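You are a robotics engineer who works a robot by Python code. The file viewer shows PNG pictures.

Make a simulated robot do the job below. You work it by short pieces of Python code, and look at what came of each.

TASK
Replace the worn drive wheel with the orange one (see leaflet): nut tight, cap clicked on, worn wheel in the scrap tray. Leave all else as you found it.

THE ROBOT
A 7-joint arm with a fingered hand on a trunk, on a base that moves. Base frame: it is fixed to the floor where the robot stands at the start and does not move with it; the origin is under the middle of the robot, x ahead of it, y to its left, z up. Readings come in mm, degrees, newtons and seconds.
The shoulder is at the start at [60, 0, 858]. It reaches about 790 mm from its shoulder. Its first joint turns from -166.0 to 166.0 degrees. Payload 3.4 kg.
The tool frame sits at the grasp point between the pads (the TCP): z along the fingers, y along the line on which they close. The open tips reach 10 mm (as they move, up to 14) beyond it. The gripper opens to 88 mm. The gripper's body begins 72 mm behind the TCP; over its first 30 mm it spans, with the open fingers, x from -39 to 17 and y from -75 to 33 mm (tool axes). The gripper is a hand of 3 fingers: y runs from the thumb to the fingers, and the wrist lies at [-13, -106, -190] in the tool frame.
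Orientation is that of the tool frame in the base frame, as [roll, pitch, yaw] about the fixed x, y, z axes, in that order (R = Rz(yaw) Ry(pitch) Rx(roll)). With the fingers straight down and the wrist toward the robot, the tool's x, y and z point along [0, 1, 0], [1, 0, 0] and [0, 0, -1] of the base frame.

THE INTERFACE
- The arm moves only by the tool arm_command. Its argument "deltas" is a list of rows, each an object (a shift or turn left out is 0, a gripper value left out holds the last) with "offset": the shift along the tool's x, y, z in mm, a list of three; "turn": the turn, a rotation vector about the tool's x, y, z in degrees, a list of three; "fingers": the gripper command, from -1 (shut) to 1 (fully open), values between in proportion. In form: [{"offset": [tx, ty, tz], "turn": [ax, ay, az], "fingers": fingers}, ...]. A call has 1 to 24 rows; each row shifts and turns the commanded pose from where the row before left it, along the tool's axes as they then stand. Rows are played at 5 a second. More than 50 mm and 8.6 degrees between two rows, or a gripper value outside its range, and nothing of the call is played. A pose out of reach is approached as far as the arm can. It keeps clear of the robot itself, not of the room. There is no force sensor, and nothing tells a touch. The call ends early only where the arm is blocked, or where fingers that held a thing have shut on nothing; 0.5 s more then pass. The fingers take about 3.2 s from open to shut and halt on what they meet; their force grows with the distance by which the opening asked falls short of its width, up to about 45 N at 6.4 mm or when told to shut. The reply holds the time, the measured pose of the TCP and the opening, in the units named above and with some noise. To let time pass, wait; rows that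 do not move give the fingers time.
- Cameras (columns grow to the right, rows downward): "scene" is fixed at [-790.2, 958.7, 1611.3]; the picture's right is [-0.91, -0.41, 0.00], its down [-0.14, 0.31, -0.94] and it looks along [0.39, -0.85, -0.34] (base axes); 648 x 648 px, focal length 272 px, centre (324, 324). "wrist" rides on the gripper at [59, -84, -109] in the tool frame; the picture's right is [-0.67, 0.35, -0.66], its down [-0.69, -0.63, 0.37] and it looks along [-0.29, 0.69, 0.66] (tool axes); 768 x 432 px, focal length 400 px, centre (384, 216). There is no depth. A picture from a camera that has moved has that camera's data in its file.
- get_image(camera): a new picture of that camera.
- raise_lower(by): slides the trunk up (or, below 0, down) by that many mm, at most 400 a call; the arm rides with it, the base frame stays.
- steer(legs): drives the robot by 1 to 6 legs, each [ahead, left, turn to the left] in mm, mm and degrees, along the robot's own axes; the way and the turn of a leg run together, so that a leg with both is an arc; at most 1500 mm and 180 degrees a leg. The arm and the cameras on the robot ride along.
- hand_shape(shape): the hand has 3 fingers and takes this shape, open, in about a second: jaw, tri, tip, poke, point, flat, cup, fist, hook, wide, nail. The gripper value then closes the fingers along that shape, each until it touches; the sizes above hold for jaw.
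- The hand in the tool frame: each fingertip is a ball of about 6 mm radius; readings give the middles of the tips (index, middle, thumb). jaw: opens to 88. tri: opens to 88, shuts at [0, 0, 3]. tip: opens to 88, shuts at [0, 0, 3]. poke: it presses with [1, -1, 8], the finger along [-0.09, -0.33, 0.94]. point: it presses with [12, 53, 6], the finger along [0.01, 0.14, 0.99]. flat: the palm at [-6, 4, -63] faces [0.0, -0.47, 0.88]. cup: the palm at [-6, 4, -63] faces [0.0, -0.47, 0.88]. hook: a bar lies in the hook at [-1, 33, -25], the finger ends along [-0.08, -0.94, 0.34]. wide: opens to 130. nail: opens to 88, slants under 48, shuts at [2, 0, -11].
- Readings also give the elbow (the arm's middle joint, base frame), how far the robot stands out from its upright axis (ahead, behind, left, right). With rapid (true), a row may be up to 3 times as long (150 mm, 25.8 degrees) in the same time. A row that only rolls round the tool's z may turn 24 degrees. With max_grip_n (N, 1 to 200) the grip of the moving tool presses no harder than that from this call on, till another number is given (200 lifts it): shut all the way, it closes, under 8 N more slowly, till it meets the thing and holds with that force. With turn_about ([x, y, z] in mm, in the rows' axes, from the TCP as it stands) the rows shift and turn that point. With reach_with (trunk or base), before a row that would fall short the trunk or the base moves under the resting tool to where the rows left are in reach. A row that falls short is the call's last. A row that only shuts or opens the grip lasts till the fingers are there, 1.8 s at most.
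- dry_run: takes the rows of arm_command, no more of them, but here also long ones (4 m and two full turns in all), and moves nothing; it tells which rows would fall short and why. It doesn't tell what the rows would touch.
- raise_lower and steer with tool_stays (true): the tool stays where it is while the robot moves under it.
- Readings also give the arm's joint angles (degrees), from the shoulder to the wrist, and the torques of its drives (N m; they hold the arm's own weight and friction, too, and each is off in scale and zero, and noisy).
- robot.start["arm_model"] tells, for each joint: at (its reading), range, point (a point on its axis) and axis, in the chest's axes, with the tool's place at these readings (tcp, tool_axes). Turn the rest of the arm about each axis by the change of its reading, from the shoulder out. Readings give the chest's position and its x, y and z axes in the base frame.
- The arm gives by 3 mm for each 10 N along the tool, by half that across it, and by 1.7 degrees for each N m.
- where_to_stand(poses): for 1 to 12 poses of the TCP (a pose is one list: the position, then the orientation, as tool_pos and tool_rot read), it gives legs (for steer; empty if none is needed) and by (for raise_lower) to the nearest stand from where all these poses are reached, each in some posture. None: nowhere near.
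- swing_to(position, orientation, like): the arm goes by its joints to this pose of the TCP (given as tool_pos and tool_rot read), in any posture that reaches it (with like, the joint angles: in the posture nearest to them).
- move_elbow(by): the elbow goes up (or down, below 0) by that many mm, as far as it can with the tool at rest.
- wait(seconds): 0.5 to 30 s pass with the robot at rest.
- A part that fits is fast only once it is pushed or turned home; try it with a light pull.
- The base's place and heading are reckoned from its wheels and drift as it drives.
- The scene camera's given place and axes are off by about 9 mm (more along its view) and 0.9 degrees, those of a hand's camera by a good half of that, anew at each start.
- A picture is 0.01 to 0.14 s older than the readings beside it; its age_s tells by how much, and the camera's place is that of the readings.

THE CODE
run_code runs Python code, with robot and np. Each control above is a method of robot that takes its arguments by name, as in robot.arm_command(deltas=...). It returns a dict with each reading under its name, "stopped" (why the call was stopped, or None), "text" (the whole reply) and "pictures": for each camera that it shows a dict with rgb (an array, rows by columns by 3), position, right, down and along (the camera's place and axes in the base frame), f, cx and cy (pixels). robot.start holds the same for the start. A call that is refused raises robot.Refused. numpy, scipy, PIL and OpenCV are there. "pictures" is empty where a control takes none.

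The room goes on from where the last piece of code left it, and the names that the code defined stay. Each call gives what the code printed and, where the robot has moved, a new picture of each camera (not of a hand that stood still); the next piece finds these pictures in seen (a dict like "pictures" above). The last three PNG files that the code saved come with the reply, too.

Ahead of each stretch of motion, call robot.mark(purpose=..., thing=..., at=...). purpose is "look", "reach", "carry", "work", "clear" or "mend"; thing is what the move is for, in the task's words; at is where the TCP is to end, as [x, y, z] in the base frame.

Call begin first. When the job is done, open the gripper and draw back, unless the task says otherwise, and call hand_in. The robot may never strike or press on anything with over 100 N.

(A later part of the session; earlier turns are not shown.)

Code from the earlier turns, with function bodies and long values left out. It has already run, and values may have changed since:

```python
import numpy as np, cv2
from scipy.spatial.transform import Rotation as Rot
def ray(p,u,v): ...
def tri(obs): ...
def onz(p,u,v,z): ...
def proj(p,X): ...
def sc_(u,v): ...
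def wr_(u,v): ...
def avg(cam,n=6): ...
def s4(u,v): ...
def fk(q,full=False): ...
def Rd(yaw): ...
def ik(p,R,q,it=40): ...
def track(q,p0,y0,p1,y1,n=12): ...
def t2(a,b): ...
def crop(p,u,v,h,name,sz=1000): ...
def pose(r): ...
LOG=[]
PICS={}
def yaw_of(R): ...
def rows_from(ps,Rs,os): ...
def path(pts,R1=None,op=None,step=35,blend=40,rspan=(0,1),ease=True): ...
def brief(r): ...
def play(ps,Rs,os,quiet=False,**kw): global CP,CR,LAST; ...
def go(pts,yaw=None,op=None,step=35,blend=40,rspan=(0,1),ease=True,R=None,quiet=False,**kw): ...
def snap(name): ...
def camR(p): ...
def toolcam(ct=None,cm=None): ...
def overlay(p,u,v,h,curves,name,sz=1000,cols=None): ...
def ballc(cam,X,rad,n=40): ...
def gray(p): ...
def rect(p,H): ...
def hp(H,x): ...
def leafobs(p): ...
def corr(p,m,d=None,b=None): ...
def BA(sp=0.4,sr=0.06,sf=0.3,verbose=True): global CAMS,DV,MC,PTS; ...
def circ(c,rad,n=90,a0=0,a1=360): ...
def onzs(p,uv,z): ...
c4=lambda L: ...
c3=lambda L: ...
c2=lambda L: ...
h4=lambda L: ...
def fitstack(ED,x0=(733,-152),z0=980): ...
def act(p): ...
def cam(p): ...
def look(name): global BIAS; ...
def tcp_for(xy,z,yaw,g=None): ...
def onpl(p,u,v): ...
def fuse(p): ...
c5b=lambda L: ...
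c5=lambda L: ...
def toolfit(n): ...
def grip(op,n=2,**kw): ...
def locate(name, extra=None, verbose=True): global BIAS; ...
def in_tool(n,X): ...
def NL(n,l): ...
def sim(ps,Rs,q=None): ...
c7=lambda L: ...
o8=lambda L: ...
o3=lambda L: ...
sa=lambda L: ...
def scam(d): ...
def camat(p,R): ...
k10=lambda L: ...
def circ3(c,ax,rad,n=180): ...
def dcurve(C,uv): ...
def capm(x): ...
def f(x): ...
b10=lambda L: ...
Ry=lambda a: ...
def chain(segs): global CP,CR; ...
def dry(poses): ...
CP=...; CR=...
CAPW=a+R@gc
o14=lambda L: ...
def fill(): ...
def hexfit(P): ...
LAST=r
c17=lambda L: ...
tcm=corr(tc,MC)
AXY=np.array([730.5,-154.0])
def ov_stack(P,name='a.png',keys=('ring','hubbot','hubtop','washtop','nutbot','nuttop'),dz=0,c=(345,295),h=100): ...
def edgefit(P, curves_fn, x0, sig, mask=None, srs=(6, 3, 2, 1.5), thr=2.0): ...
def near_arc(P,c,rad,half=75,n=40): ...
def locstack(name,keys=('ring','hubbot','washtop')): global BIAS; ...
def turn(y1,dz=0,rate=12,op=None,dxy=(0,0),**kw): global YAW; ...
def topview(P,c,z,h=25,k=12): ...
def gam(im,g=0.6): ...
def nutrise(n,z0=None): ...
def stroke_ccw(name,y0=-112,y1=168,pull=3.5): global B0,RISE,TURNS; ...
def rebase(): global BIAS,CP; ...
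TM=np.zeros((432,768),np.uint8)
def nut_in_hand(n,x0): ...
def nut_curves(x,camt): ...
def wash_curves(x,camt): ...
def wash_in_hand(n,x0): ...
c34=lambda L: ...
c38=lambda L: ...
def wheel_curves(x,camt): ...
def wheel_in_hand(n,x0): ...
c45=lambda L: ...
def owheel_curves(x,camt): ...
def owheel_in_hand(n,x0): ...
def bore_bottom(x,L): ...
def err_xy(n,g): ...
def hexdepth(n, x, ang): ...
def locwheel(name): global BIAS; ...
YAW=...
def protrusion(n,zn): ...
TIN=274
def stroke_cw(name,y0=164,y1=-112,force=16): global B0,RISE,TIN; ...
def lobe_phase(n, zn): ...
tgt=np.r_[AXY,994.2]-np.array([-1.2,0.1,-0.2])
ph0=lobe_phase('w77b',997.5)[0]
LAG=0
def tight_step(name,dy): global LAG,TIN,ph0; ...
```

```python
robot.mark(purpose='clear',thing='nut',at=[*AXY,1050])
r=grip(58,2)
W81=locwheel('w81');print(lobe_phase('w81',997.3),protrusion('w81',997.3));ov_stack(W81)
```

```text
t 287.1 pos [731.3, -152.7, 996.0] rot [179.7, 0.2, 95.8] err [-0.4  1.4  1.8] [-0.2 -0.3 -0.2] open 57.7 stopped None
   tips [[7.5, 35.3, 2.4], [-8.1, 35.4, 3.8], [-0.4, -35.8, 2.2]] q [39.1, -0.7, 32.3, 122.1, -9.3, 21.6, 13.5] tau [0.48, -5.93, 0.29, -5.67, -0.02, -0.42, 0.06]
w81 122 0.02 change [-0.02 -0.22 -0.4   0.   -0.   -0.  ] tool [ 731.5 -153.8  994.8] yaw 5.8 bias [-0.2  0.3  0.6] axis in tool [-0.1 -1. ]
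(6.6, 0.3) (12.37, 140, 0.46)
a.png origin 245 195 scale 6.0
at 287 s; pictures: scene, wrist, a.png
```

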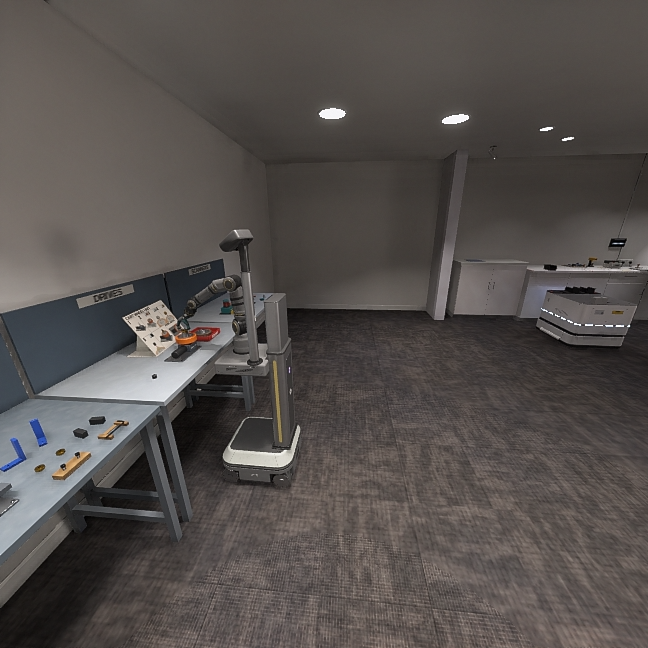

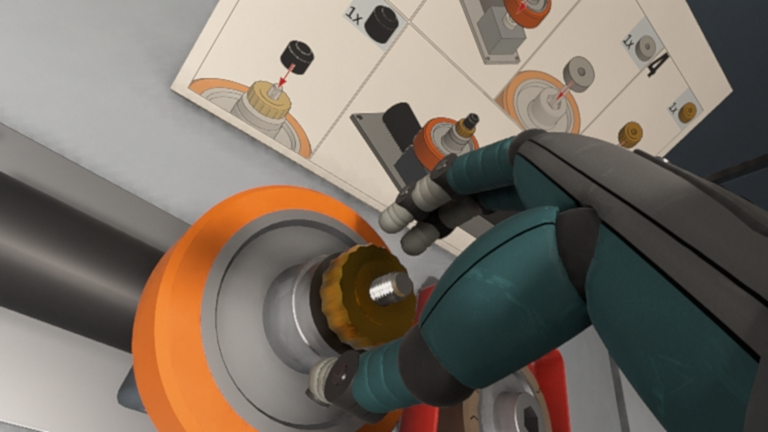

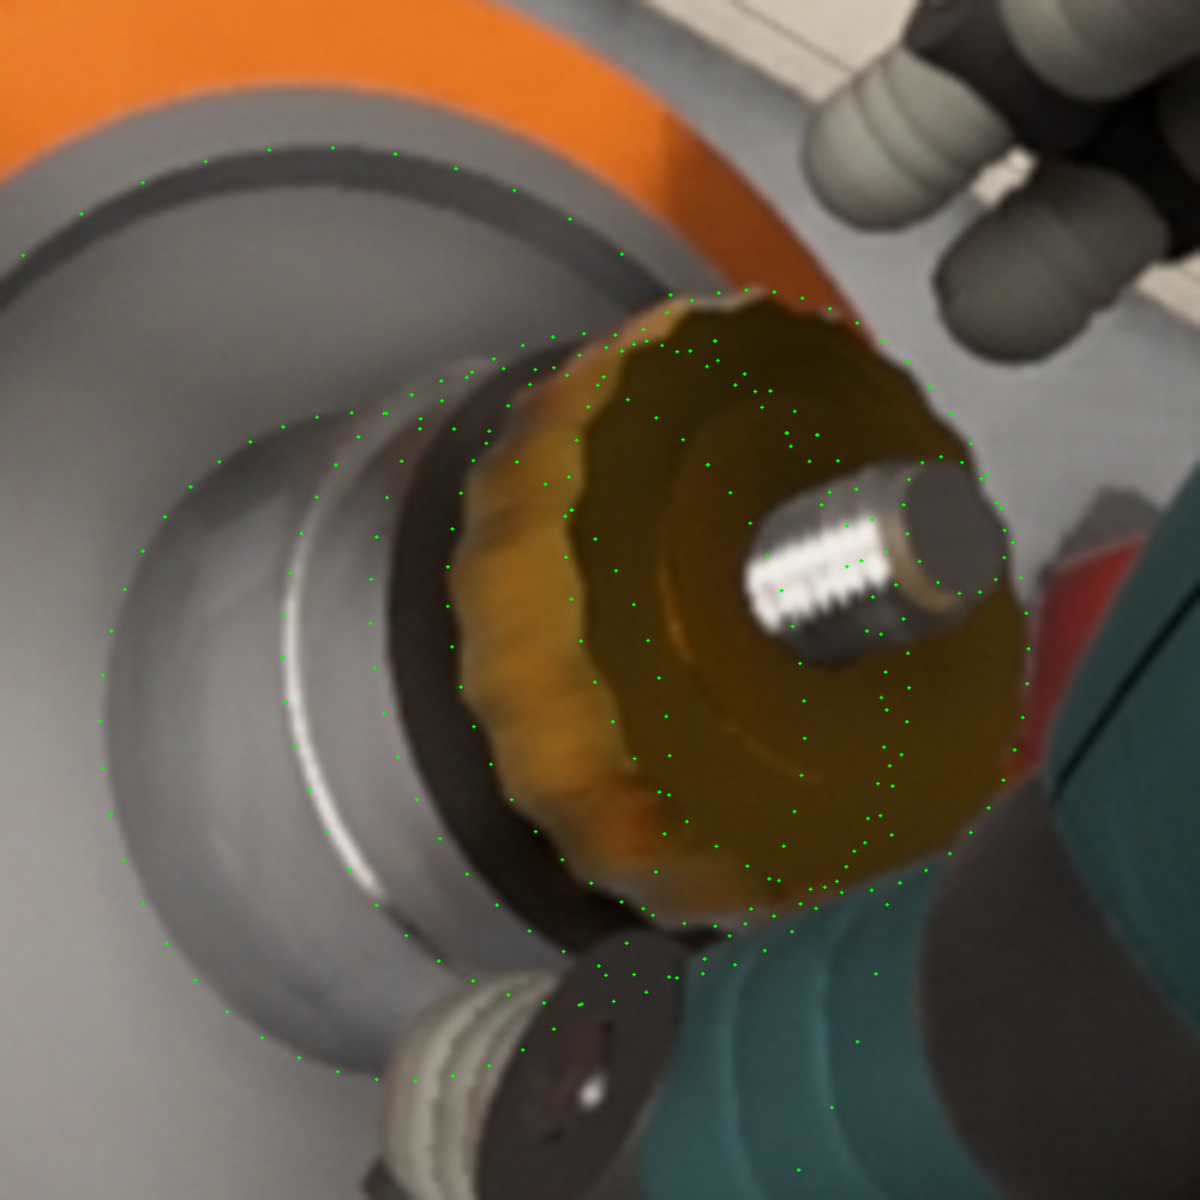

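```python
BIAS=np.array([-1.0,0.3,0]);rebase()
robot.mark(purpose='reach',thing='cap',at=[*CAPW[:2].round(),862])
pc=tcp_for(CAPW[:2],888,20,[0,-1.0,0])
r=go([[*CP[:2],1062],[*pc[:2],990],pc],yaw=20,op=42,step=32,blend=45,rspan=(0.2,0.9));YAW=20
W82=locate('w82')
def cap_curves(x,camt):
    # x[:3]: centre of the cap's top edge, tool frame
    ax=Rot.from_rotvec(np.radians([x[3],x[4],0])).as_matrix();c=np.array(x[:3])
    az=np.degrees(np.arctan2(camt['position'][1]-c[1],camt['position'][0]-c[0]))
    Cs=[circ([0,0,0],11.9,100),circ([0,0,15.8],11.9,60,az-80,az+80)]
    for sg in (1,-1):
        a=np.radians(az+sg*83.5);Cs.append(np.array([[11.9*np.cos(a),11.9*np.sin(a),z] for z in np.linspace(2,14,12)]))
    return [proj(camt,C@ax.T+c) for C in Cs]
TM3=np.zeros((432,768),np.uint8);cv2.fillPoly(TM3,[np.int32([[330,325],[345,303],[372,298],[385,304],[418,302],[425,280],[768,280],[768,432],[330,432]])],255)
def cap_in_hand(n,x0,mask=TM,tilt=3.):
    x,k,e=edgefit(PICS[n],lambda x:cap_curves(x,tcm),x0,np.array([2,2,2,tilt,tilt]),mask,srs=(6,4,3,2,1.5),thr=1.5);print(n,'cap top centre in tool',x.round(2),k,e);return x
xc=cap_in_hand('w82',np.r_[in_tool('w82',[*CAPW[:2],866.4]),0,0],tilt=0.3);overlay(W82,345,300,70,cap_curves(xc,tcm),'b.png',980)
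```

```text
t 291.9 pos [602.7, 175.8, 887.0] rot [-180.0, -0.1, 109.7] err [ 1.2  2.9 -1. ] [ 0.1  0.  -0.3] open 41.2 stopped None
   tips [[7.3, 26.3, 2.9], [-7.2, 27.3, 3.0], [0.3, -27.3, 1.7]] q [-7.9, 39.6, 45.1, 102.0, -82.5, 47.9, 98.6] tau [0.44, -11.42, 3.2, -4.18, -0.26, 0.08, 0.09]
w82 0 marks; d [0. 0. 0. 0. 0. 0.] tool [604.1 175.9 887.9] bias [ 2.6  3.  -0.1] rot err [ 0.09  0.02 -0.27] axis in tool [-353.2    7.6]
w82 cap top centre in tool [-1.36 -4.65 21.75 -0.03 -0.11] 131 0.01
b.png origin 275 230 scale 7.0
at 292 s; pictures: scene, wrist, b.png
```

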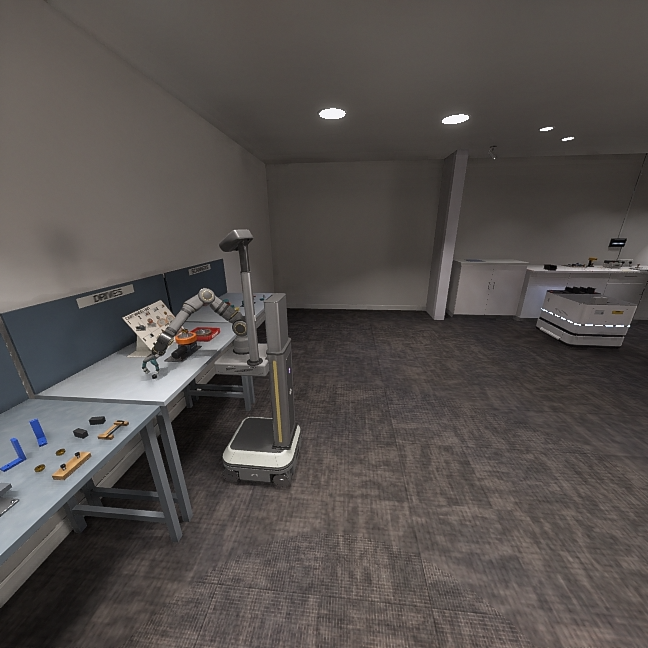

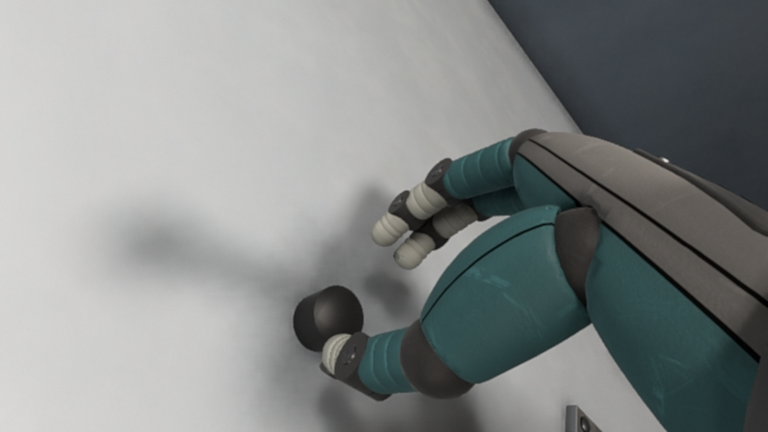

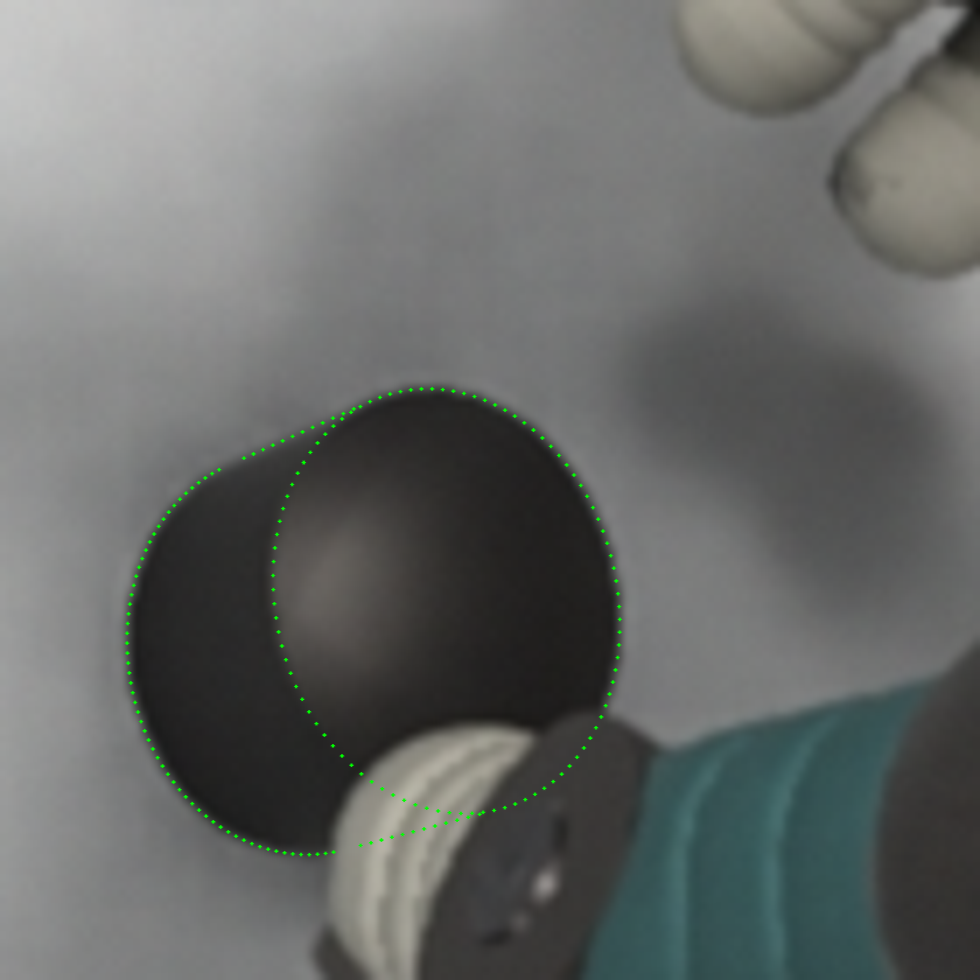

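```python
want=np.array([0,-1.0,-3.2])
r=go([CP+CR@((xc[:3]-want)*[0.8,0.8,0.97])],step=8,op=36)
W83=locate('w83');xc=cap_in_hand('w83',np.r_[want,0,0],tilt=0.3);xc=cap_in_hand('w83',xc,tilt=0.3)
e=CR@(xc[:3]-want);print(e);assert np.linalg.norm(e)<3.5
p1=CP+(0.75*e if np.linalg.norm(e)>0.7 else 0)
r=play([p1]*4,[CR]*4,[36,0,0,0],max_grip_n=7)
W84=locate('w84');xc=cap_in_hand('w84',np.r_[want,0,0],TM3);overlay(W84,375,295,60,cap_curves(xc,tcm),'b.png',960)
```

```text
t 293.5 pos [602.2, 171.6, 865.2] rot [-180.0, -0.1, 109.7] err [3.1 0.7 1.4] [ 0.1  0.  -0.3] open 36.5 stopped None
   tips [[7.8, 24.4, 3.2], [-6.8, 24.3, 2.8], [0.9, -24.9, 1.8]] q [-9.4, 41.5, 42.7, 103.4, -86.4, 46.4, 103.1] tau [0.16, -10.66, 2.67, -4.2, -0.41, -0.02, 0.13]
w83 0 marks; d [0. 0. 0. 0. 0. 0.] tool [602.7 171.4 865.2] bias [3.6 0.5 1.4] rot err [ 0.04 -0.01 -0.3 ] axis in tool [-349.4   10.6]
w83 cap top centre in tool [ 1.66 -1.52 -1.27 -0.02 -0.38] 127 0.06
w83 cap top centre in tool [ 1.65 -1.48 -1.22 -0.02 -0.44] 127 0.02
[-1.01017989  1.38319684 -1.9792542 ]
t 295.8 pos [601.1, 172.1, 864.4] rot [-180.0, -0.1, 109.7] err [2.7 0.2 2.1] [ 0.1  0.  -0.3] open 17.0 stopped None
   tips [[7.7, 14.4, 4.5], [-6.9, 13.1, 3.5], [-0.3, -16.7, 1.8]] q [-9.6, 41.7, 42.5, 103.3, -86.6, 46.5, 103.3] tau [0.34, -11.15, 2.77, -4.28, -0.32, 0.04, 0.08]
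w84 0 marks; d [0. 0. 0. 0. 0. 0.] tool [601.4 172.  864.4] bias [3.  0.1 2.1] rot err [ 0.07  0.02 -0.3 ] axis in tool [-350.4   11.6]
w84 cap top centre in tool [ 1.22 -1.11 -2.89  0.35 -1.11] 108 0.02
b.png origin 315 235 scale 8.0
at 296 s; pictures: scene, wrist, b.png
```

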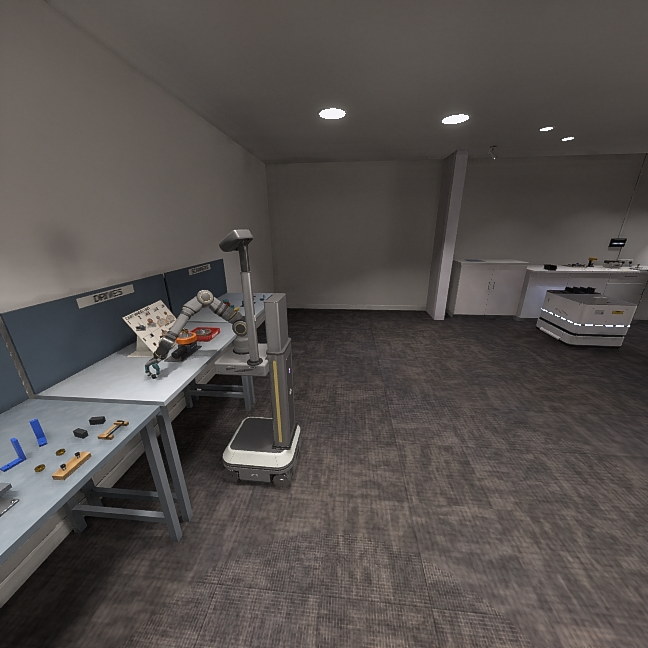

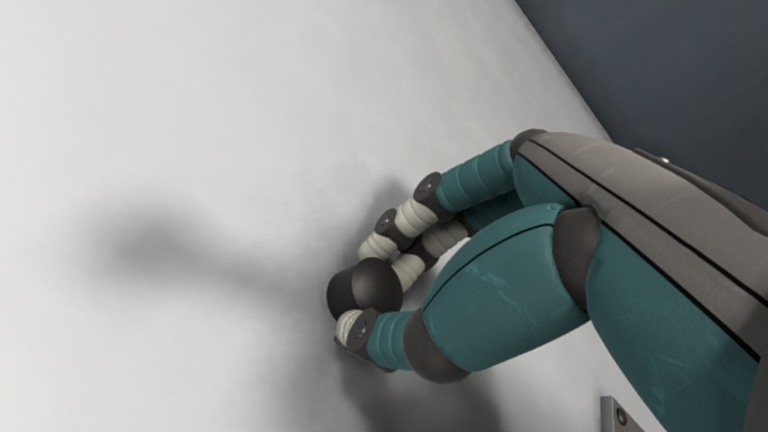

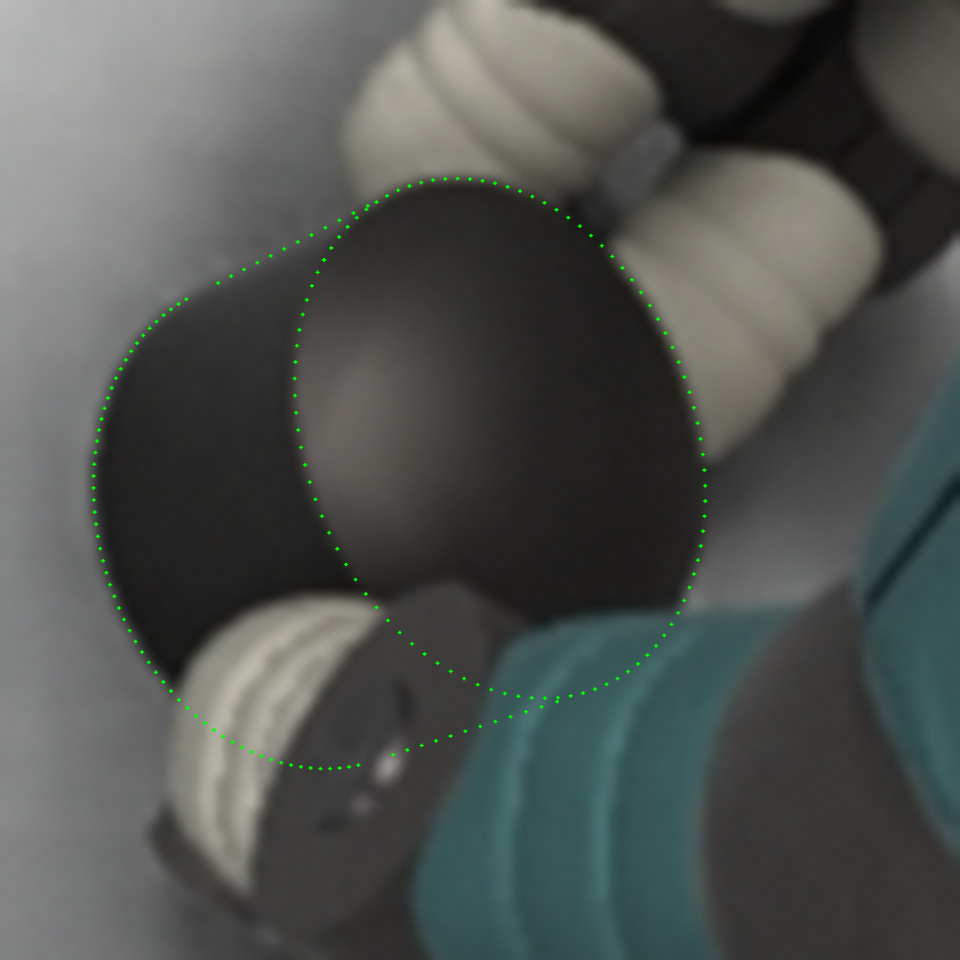

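```python
BIAS=np.array([2.0,0.5,1.0]);rebase()
robot.mark(purpose='carry',thing='cap',at=[*AXY,1012])
ph=tcp_for(AXY,1031,15,[xc[0],xc[1],0])
r=go([[*CP[:2],1000],[*ph[:2],1064],ph],yaw=15,step=30,blend=60);YAW=15
W85=locwheel('w85');xc=cap_in_hand('w85',xc,TM3);e=err_xy('w85',bore_bottom(xc,15.8))
overlay(W85,345,300,80,cap_curves(xc,tcm)+[proj(W85,circ([*AXY,997.3],18.3,50))],'a.png',1120)
```

```text
t 300.7 pos [730.0, -156.3, 1031.4] rot [179.8, 0.2, 104.8] err [-1.9 -1.4  0.4] [-0.1 -0.2 -0.2] open 15.3 stopped None
   tips [[7.4, 13.1, 4.1], [-6.9, 13.1, 3.5], [1.6, -17.4, 2.6]] q [36.7, -3.9, 25.7, 118.0, 11.7, 29.0, -15.3] tau [0.05, -5.47, 0.23, -6.14, 0.02, -0.51, 0.13]
w85 145 0.01 change [ 0.06 -0.18 -0.5   0.   -0.   -0.  ] tool [ 730.2 -156.9 1030.9] yaw 14.8 bias [-1.7 -2.  -0.1] axis in tool [2.7 1.1]
w85 cap top centre in tool [ 1.64 -1.45 -2.69 -0.29 -1.09] 108 0.19
  part at [ 728.52 -155.96 1017.78] off [-1.98 -1.96]
a.png origin 265 220 scale 7.0
at 301 s; pictures: scene, wrist, a.png
```

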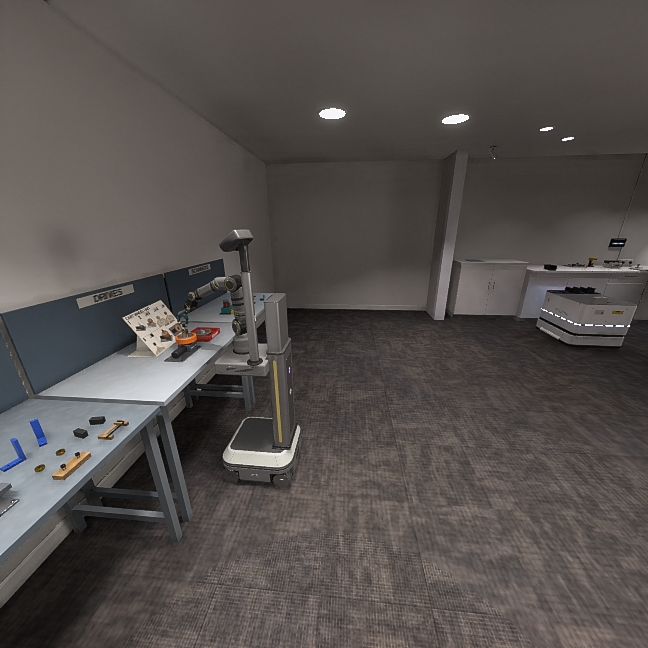

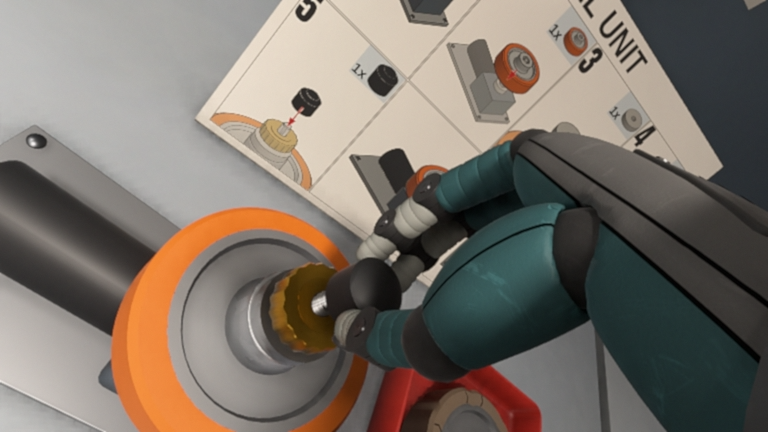

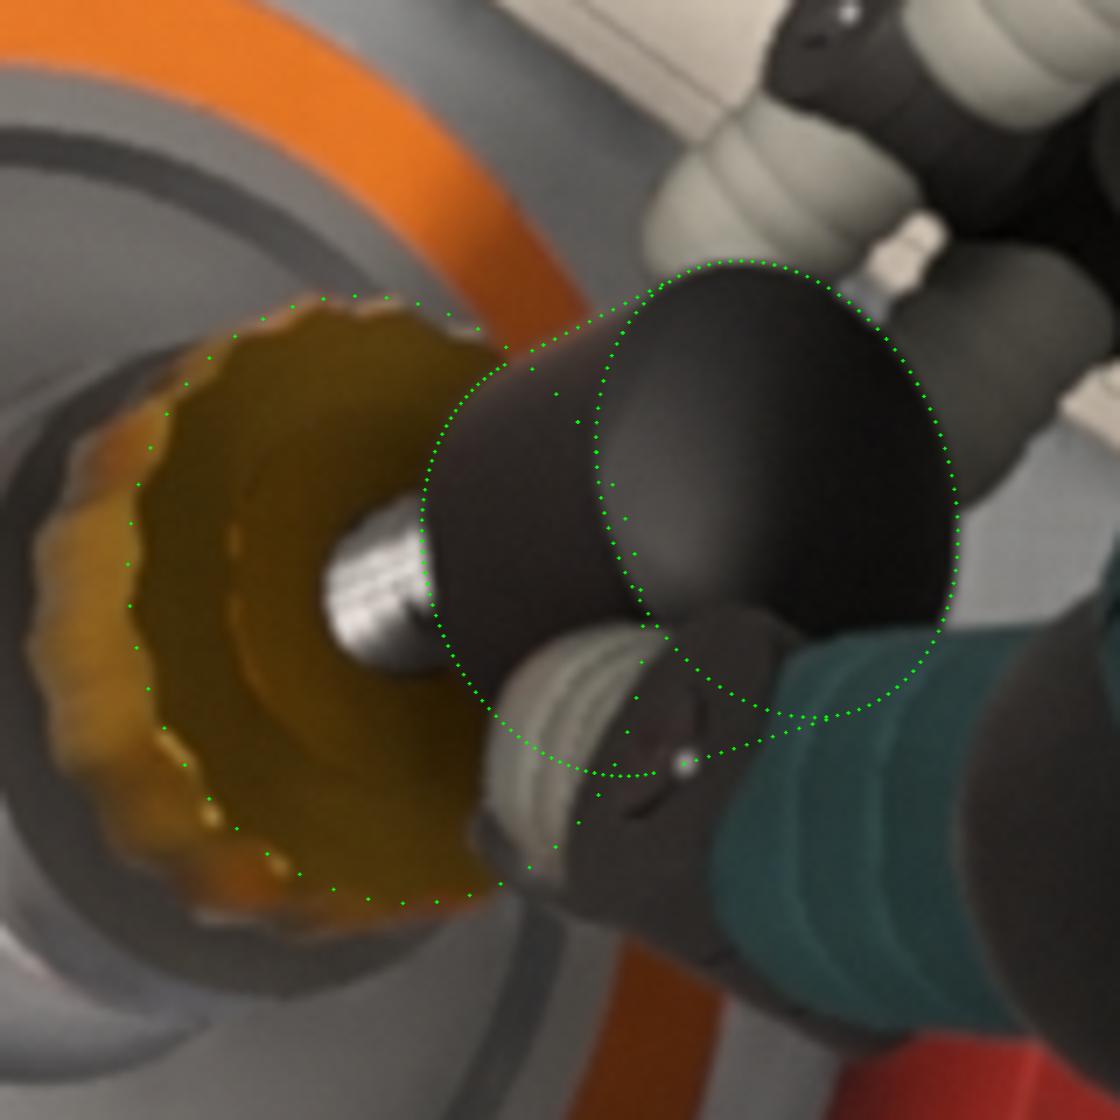

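```python
# reference: the cap as it sat at the start
x5=cap_in_hand('w5',np.r_[in_tool('w5',[*AXY,1015.3]),0,0],tilt=0.3);err_xy('w5',x5[:3])
r=go([CP+e*0.75+[0,0,-5]],step=2.2,ease=False)
W86=locwheel('w86');xc=cap_in_hand('w86',xc,TM3);e=err_xy('w86',bore_bottom(xc,15.8))
if np.linalg.norm(e)<0.9:
    r=go([CP+e*0.6+[0,0,-1.5],CP+e*0.6+[0,0,-9]],step=2.3,blend=1,ease=False)
    W87=locwheel('w87');xc=cap_in_hand('w87',xc,TM3);e=err_xy('w87',bore_bottom(xc,15.8))
    overlay(W87,345,300,80,cap_curves(xc,tcm),'a.png',1120)
```

```text
w5 cap top centre in tool [ 2.08 -1.93 -6.02  0.09  1.05] 130 0.24
  part at [ 729.45 -153.8  1016.54] off [-1.05  0.2 ]
t 301.6 pos [731.4, -153.4, 1025.5] rot [179.8, 0.2, 104.8] err [-2.   0.  -0.5] [-0.1 -0.2 -0.2] open 16.7 stopped None
   tips [[6.8, 13.1, 3.6], [-6.9, 13.1, 3.5], [1.6, -17.4, 2.6]] q [36.6, -2.9, 26.0, 118.2, 10.8, 27.9, -14.3] tau [0.27, -5.59, 0.22, -5.7, 0.0, -0.5, 0.1]
w86 135 0.0 change [-0.01 -0.32 -0.27  0.   -0.   -0.  ] tool [ 732.  -154.6 1025.4] yaw 14.8 bias [-1.3 -1.1 -0.6] axis in tool [ 0.9 -1.3]
w86 cap top centre in tool [ 1.19 -1.82 -3.08 -1.95  1.41] 109 0.21
  part at [ 730.43 -153.41 1012.67] off [-0.07  0.59]
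t 302.9 pos [731.7, -152.6, 1017.9] rot [179.8, 0.2, 104.8] err [-1.7  1.2  0.9] [-0.1 -0.2 -0.2] open 16.4 stopped None
   tips [[6.8, 13.1, 3.6], [-6.9, 13.1, 3.5], [-0.2, -17.0, 3.1]] q [36.4, -2.0, 26.1, 119.1, 10.3, 26.1, -14.1] tau [0.23, -6.46, 0.24, -5.6, 0.23, -0.57, 0.06]
w87 130 0.13 change [ 0.04 -0.23 -0.43  0.01 -0.   -0.  ] tool [ 732.3 -154.  1016.1] yaw 14.8 bias [-1.1 -0.2 -0.9] axis in tool [ 0.4 -1.8]
w87 cap top centre in tool [ 1.36 -2.27 -3.36 -1.65 -0.04] 108 0.13
  part at [ 730.27 -153.17 1003.62] off [-0.23  0.83]
a.png origin 265 220 scale 7.0
at 303 s; pictures: scene, wrist, a.png
```

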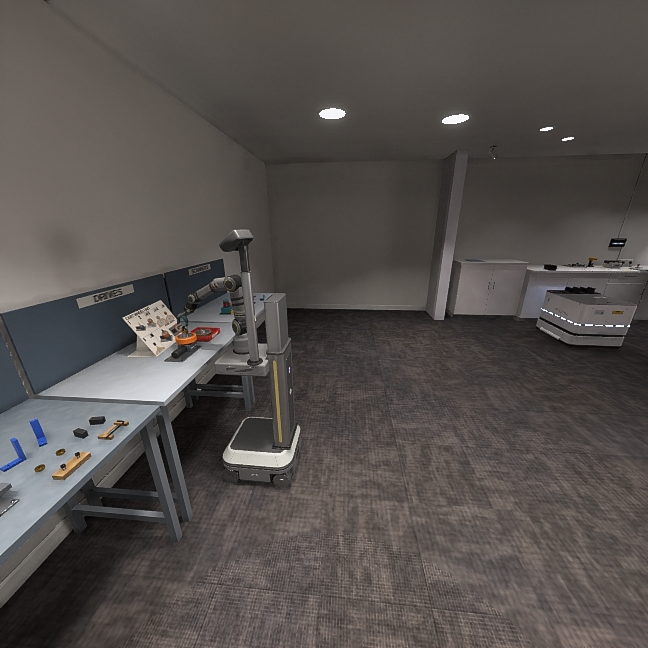

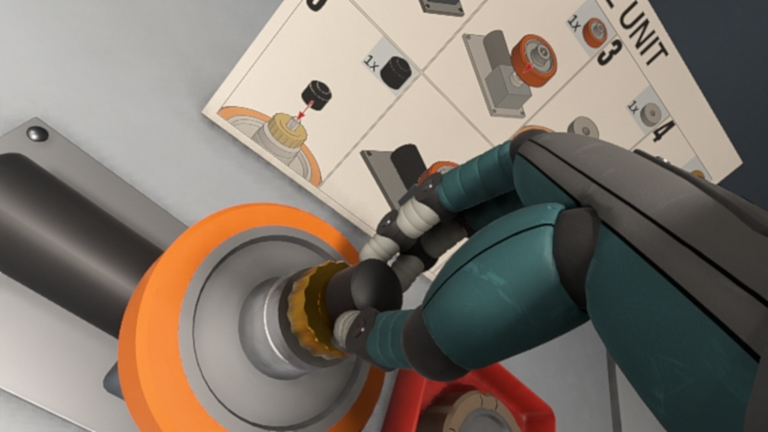

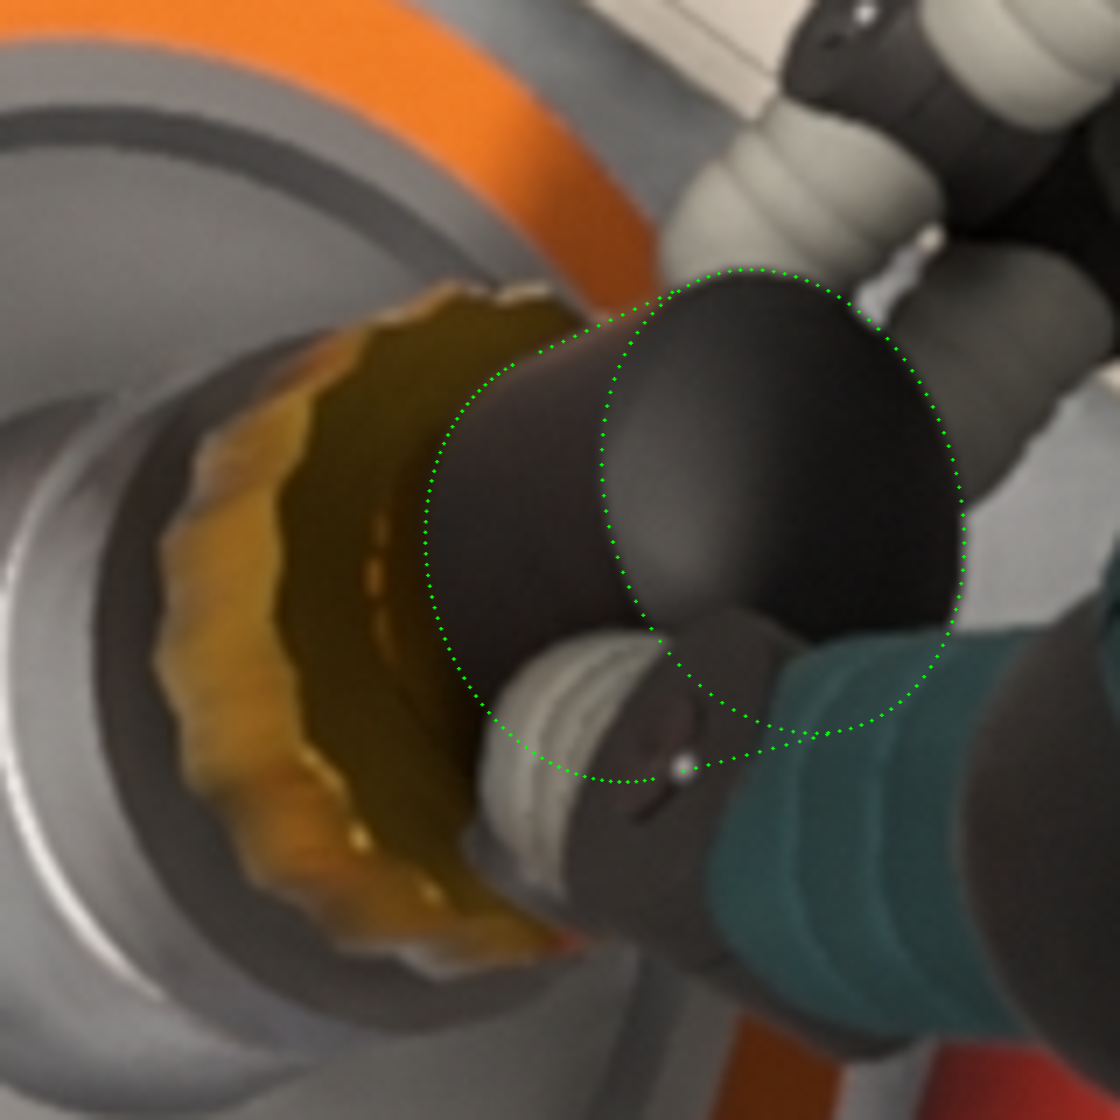

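```python
def capz(n,z0):
    # cap height with its axis held on the shaft's
    P=CAMS[n]
    def cv(x):
        c=np.r_[AXY,x[0]]+np.cross([0,0,1],P['along'])/0.75*x[1];return [proj(P,circ(c,11.95,100)),proj(P,near_arc(P,c-[0,0,15.8],11.95,80,60))]
    x,k,e=edgefit(P,cv,[z0,0],np.array([4,0.5]),TM3,srs=(5,3,2,1.5),thr=1.5);return x.round(2),k,e
locstack('w5');locstack('w6');print(capz('w5',1015.3),capz('w6',1015.3),capz('w87',1019.4))
robot.mark(purpose='work',thing='cap',at=[*AXY,1011])
r=go([CP+[0,0,-8.5]],step=2.2,op=0,ease=False,max_grip_n=14)
W88=locwheel('w88');xc=cap_in_hand('w88',xc,TM3);e=err_xy('w88',xc[:3]);print(capz('w88',1016))
overlay(W88,345,300,80,[proj(W88,circ([*AXY,z],11.95,50)) for z in (1015.4,999.6)],'a.png',1120)
```

```text
w5 119 0.23 d [-0.6   0.31 -0.44 -0.01  0.01 -0.02] tool [ 731.9 -155.2 1010.3] yaw 14.8 bias [ 1.6 -0.2  0.8] axis in tool [ 1.5 -1. ]
w6 103 0.23 d [-0.01 -0.46 -1.58 -0.05  0.01 -0.02] tool [ 732.2 -151.5 1008.5] yaw 14.7 bias [2.4 0.7 0. ] axis in tool [-2.  -2.2]
(array([1015.23,    0.08]), 94, 0.21) (array([1015.28,    0.15]), 75, 0.33) (array([1018.75,    0.65]), 98, 0.26)
t 304.0 pos [731.2, -153.7, 1012.3] rot [179.6, 0.2, 104.8] err [-2.2  0.1  3.8] [-0.1 -0.4 -0.2] open 15.2 stopped None
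   tips [[8.3, 13.2, 4.2], [-6.4, 12.2, 2.7], [0.6, -15.1, 1.5]] q [36.3, -1.7, 26.0, 120.0, 10.6, 24.8, -14.5] tau [0.09, -3.55, 0.37, -2.37, 0.01, 0.33, 0.03]
w88 131 0.01 change [ 0.06 -0.2  -0.42  0.01 -0.   -0.  ] tool [ 732.  -154.7 1011.3] yaw 14.8 bias [-1.4 -1.   2.8] axis in tool [ 1.1 -1.3]
w88 cap top centre in tool [  4.43  -6.25 -11.66   4.91   0.66] 100 0.25
  part at [ 724.78 -152.02 1022.9 ] off [-5.72  1.98]
(array([1016.6 ,    0.34]), 94, 0.25)
a.png origin 265 220 scale 7.0
at 304 s; pictures: scene, wrist, a.png
```

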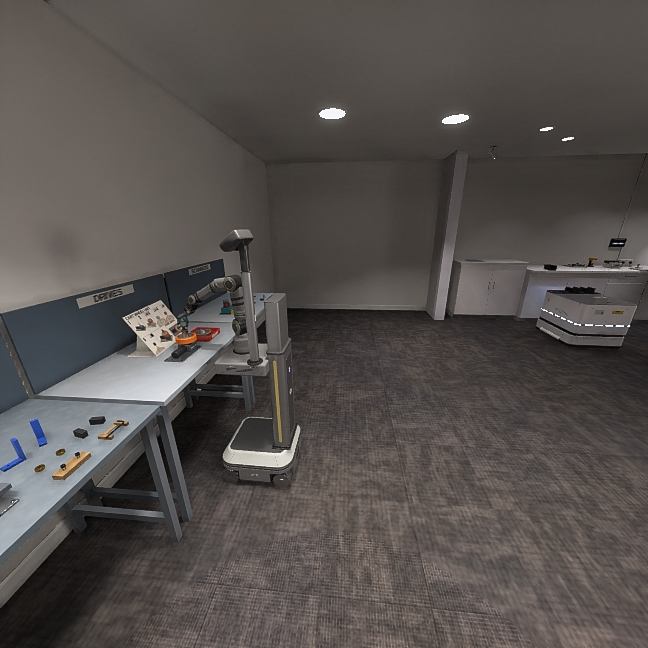

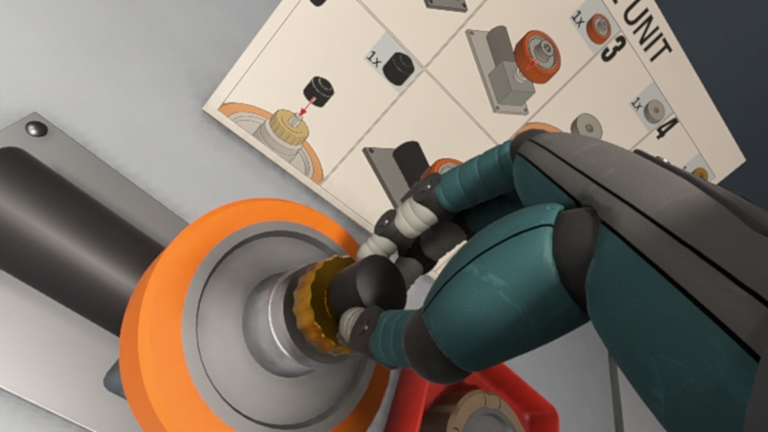

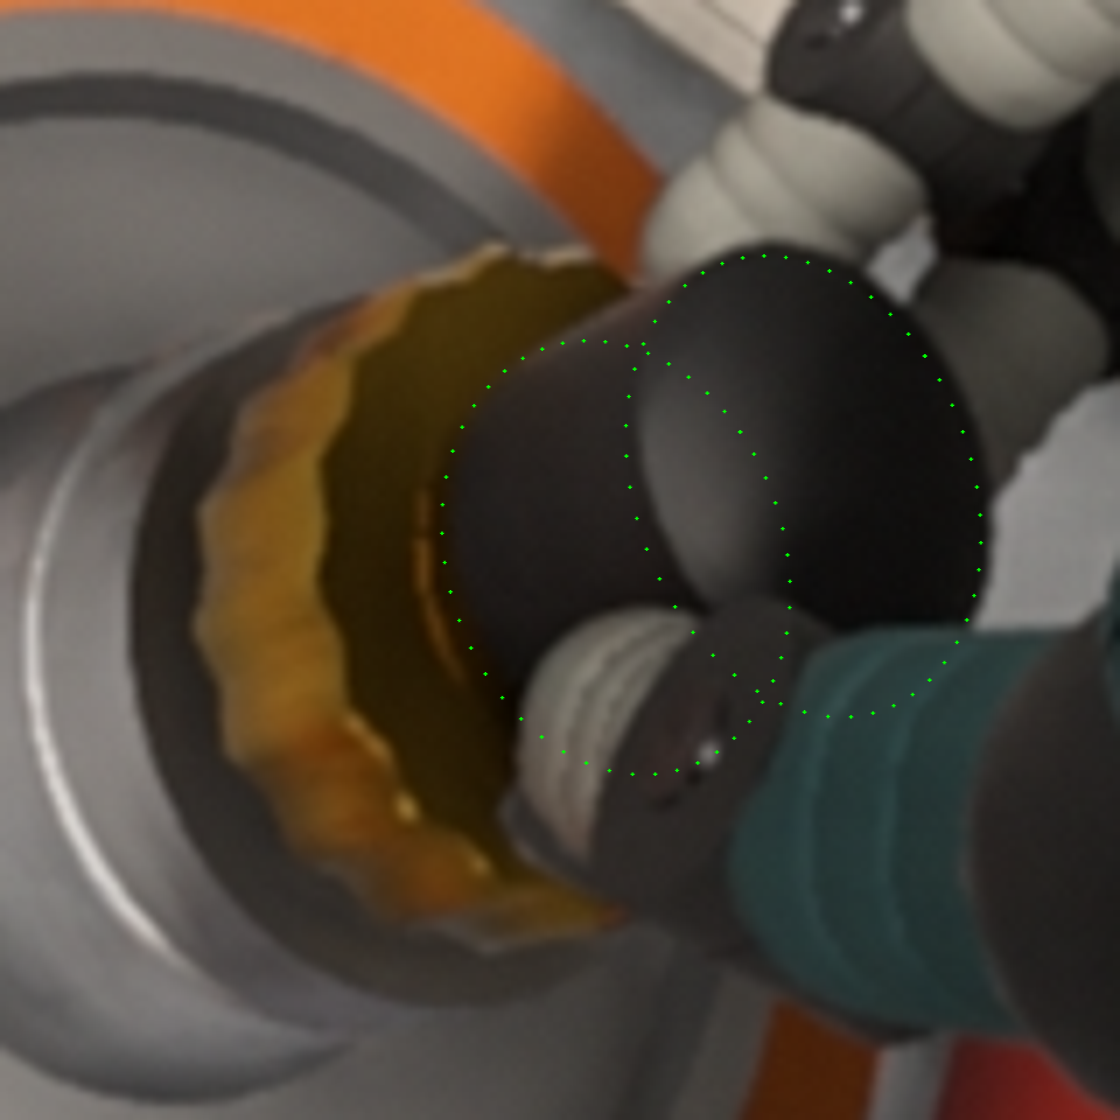

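```python
import inspect
robot.mark(purpose='work',thing='cap',at=[732,-154.5,1008])
r=go([[733.4,-153.8,1004.5]],op=0,step=1.2,max_grip_n=18)
print(r['text'])
P=locwheel('w89'); print(capz('w89',1016))
```

```text
t 305.4 pos [731.6, -155.0, 1010.8] rot [179.6, 0.2, 104.9] err [-1.8 -1.2  6.3] [-0.1 -0.4 -0.1] open 13.6 stopped None
   tips [[8.2, 11.4, 4.3], [-8.6, 10.6, 2.7], [0.5, -16.1, 1.9]] q [36.3, -1.4, 26.0, 120.0, 10.7, 24.4, -14.8] tau [0.65, -1.79, -0.05, -1.87, -0.13, 0.09, -0.04]
time: 305.4
tool_pos: [731.6, -155.0, 1010.8]
tool_rot: [179.6, 0.2, 104.9]
opening: 13.6
shape: tri
fingertips: [[8.2, 11.4, 4.3], [-8.6, 10.6, 2.7], [0.5, -16.1, 1.9]]
joint angles: [36.3, -1.4, 26.0, 120.0, 10.7, 24.4, -14.8]
joint torques: [0.65, -1.79, -0.05, -1.87, -0.13, 0.09, -0.04]
elbow: [343.6, -232.3, 1317.5]
joints allow a turn about the tool's z of: [0.0, 0.0]
trunk travel left (down, up): [-530.0, 60.0]
robot x, y, heading: [262.9, -259.5, 18.3]
stands out: [522.0, 271.0, 275.0, 273.0]
chest position: [259.4, -260.1, 1057.1]
chest axes: [[0.948, 0.3184, 0.0016], [-0.3184, 0.948, -0.0006], [-0.0017, 0.0001, 1.0]]
w89 131 0.23 change [ 0.04 -0.1  -0.55  0.01 -0.   -0.  ] tool [ 731.9 -155.1 1009.4] yaw 14.9 bias [-1.5 -1.3  4.9] axis in tool [ 1.5 -1.1]
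(array([1015.23,    0.07]), 83, 0.19)
at 305 s; pictures: scene, wrist
```

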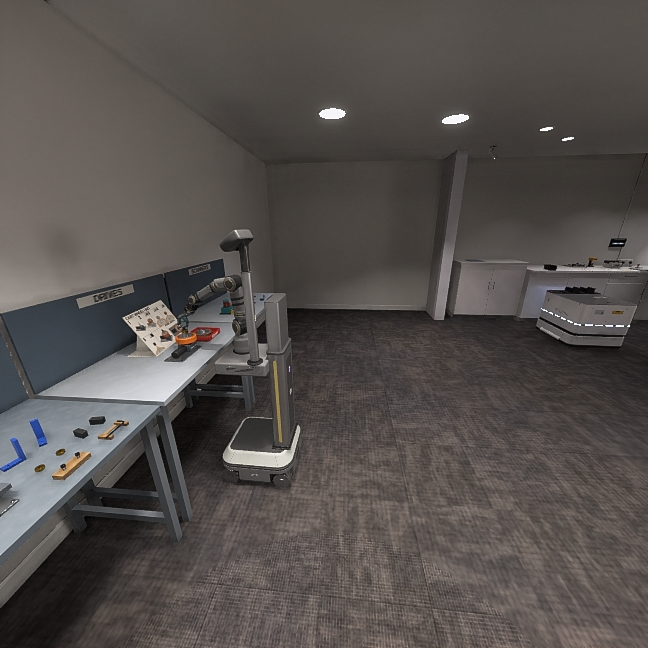

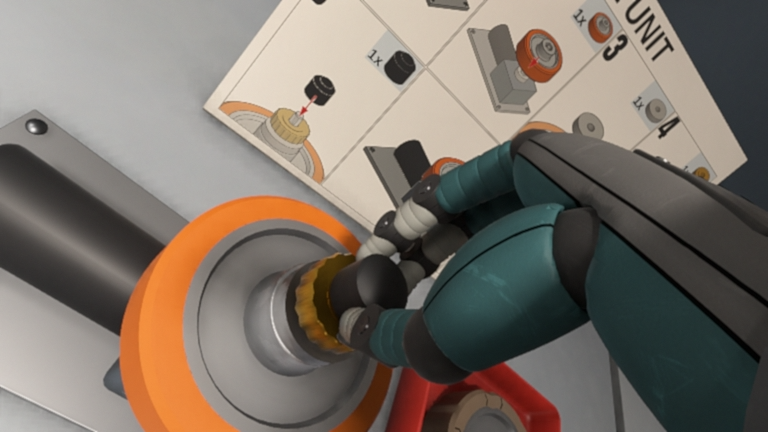

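```python
P=CAMS['w89']
c=np.r_[AXY,1015.23]
u,v=proj(P,np.array([c-[0,0,12]]))[0]
overlay(P,u,v,70,[proj(P,circ(c,11.95,100)),proj(P,near_arc(P,c-[0,0,15.8],11.95,80,60))],'a.png',900) if False else None
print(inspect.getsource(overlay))
print([ (np.round(l[0],1).tolist(), l[1].get('tool_pos'), l[1].get('joint torques')) for l in LOG[-6:]])
```

```text
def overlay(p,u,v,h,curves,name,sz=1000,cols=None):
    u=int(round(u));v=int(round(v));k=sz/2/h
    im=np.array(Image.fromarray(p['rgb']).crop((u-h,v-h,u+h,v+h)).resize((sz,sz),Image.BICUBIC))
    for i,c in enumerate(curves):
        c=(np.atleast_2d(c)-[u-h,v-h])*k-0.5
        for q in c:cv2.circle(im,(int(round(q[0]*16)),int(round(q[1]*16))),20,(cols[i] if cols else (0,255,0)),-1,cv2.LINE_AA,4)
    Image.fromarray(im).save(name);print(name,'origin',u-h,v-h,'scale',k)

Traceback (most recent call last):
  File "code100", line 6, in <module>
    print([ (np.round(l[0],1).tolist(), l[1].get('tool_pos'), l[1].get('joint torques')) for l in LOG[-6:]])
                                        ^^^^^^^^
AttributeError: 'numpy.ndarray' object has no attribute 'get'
at 305 s; pictures: none, as the robot has not moved
```

```python
overlay(P,u,v,70,[proj(P,circ(c,11.95,100)),proj(P,near_arc(P,c-[0,0,15.8],11.95,80,60))],'a.png',900)
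for l in LOG[-7:]: print(np.round(l[0],1).tolist(), l[2].get('tool_pos'), l[2].get('joint torques'), l[2].get('opening'))
```

```text
a.png origin 293 224 scale 6.428571428571429
[599.1, 170.9, 863.8] [602.2, 171.6, 865.2] [0.16, -10.66, 2.67, -4.2, -0.41, -0.02, 0.13] 36.5
[598.4, 171.9, 862.3] [601.1, 172.1, 864.4] [0.34, -11.15, 2.77, -4.28, -0.32, 0.04, 0.08] 17.0
[731.9, -154.9, 1031.0] [730.0, -156.3, 1031.4] [0.05, -5.47, 0.23, -6.14, 0.02, -0.51, 0.13] 15.3
[733.4, -153.4, 1026.0] [731.4, -153.4, 1025.5] [0.27, -5.59, 0.22, -5.7, 0.0, -0.5, 0.1] 16.7
[733.4, -153.8, 1017.0] [731.7, -152.6, 1017.9] [0.23, -6.46, 0.24, -5.6, 0.23, -0.57, 0.06] 16.4
[733.4, -153.8, 1008.5] [731.2, -153.7, 1012.3] [0.09, -3.55, 0.37, -2.37, 0.01, 0.33, 0.03] 15.2
[733.4, -153.8, 1004.5] [731.6, -155.0, 1010.8] [0.65, -1.79, -0.05, -1.87, -0.13, 0.09, -0.04] 13.6
at 305 s; pictures: a.png
```

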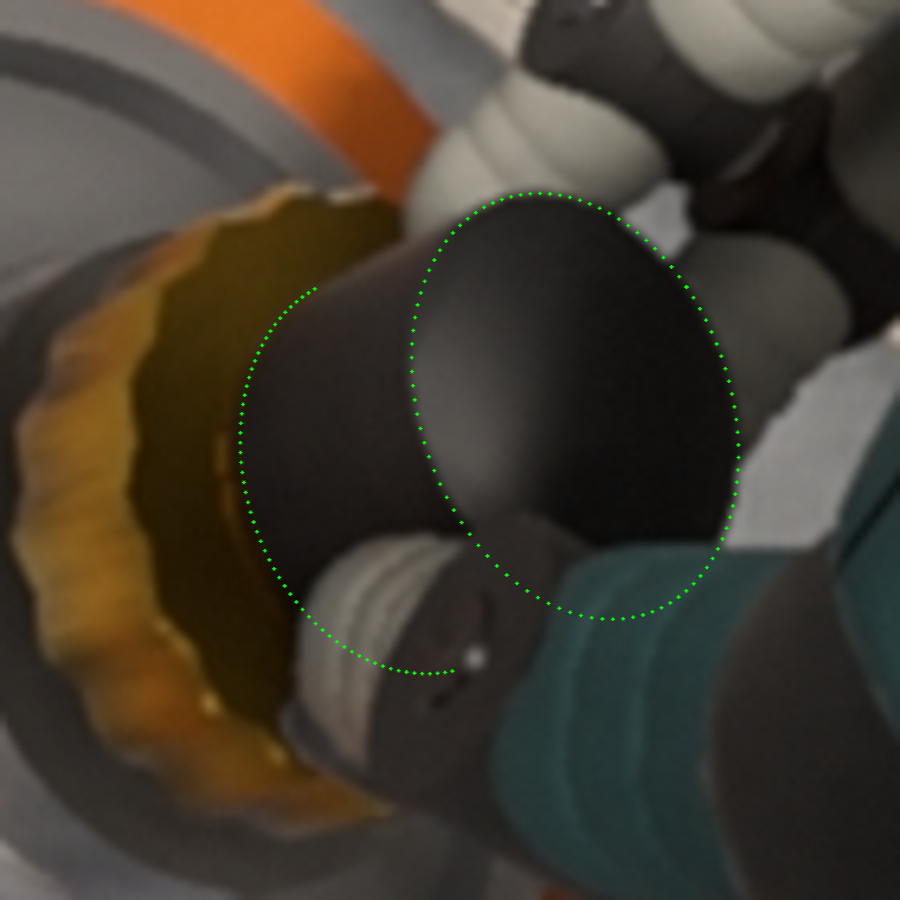

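```python
robot.mark(purpose='work',thing='cap',at=[732,-154.5,1012])
r=go([[733.2,-153.8,1012.2]],op=0,step=2.5,max_grip_n=14)
P=locwheel('w90'); print(capz('w90',1015.5))
```

```text
t 306.9 pos [732.7, -154.5, 1010.5] rot [179.9, 0.0, 104.9] err [-0.5 -0.7 -1.7] [ 0.  -0.1 -0.1] open 13.6 stopped None
   tips [[7.1, 11.9, 4.2], [-7.3, 10.5, 3.0], [0.5, -16.1, 1.9]] q [36.2, -1.7, 25.8, 119.8, 10.8, 25.1, -14.9] tau [0.59, -8.17, -0.03, -7.97, 0.13, -1.18, 0.14]
w90 132 0.24 change [-0.03 -0.14 -0.36  0.   -0.   -0.  ] tool [ 732.  -155.1 1010.4] yaw 14.9 bias [-1.2 -1.3 -1.8] axis in tool [ 1.5 -1.1]
(array([1015.17,   -0.18]), 85, 0.21)
at 307 s; pictures: scene, wrist
```

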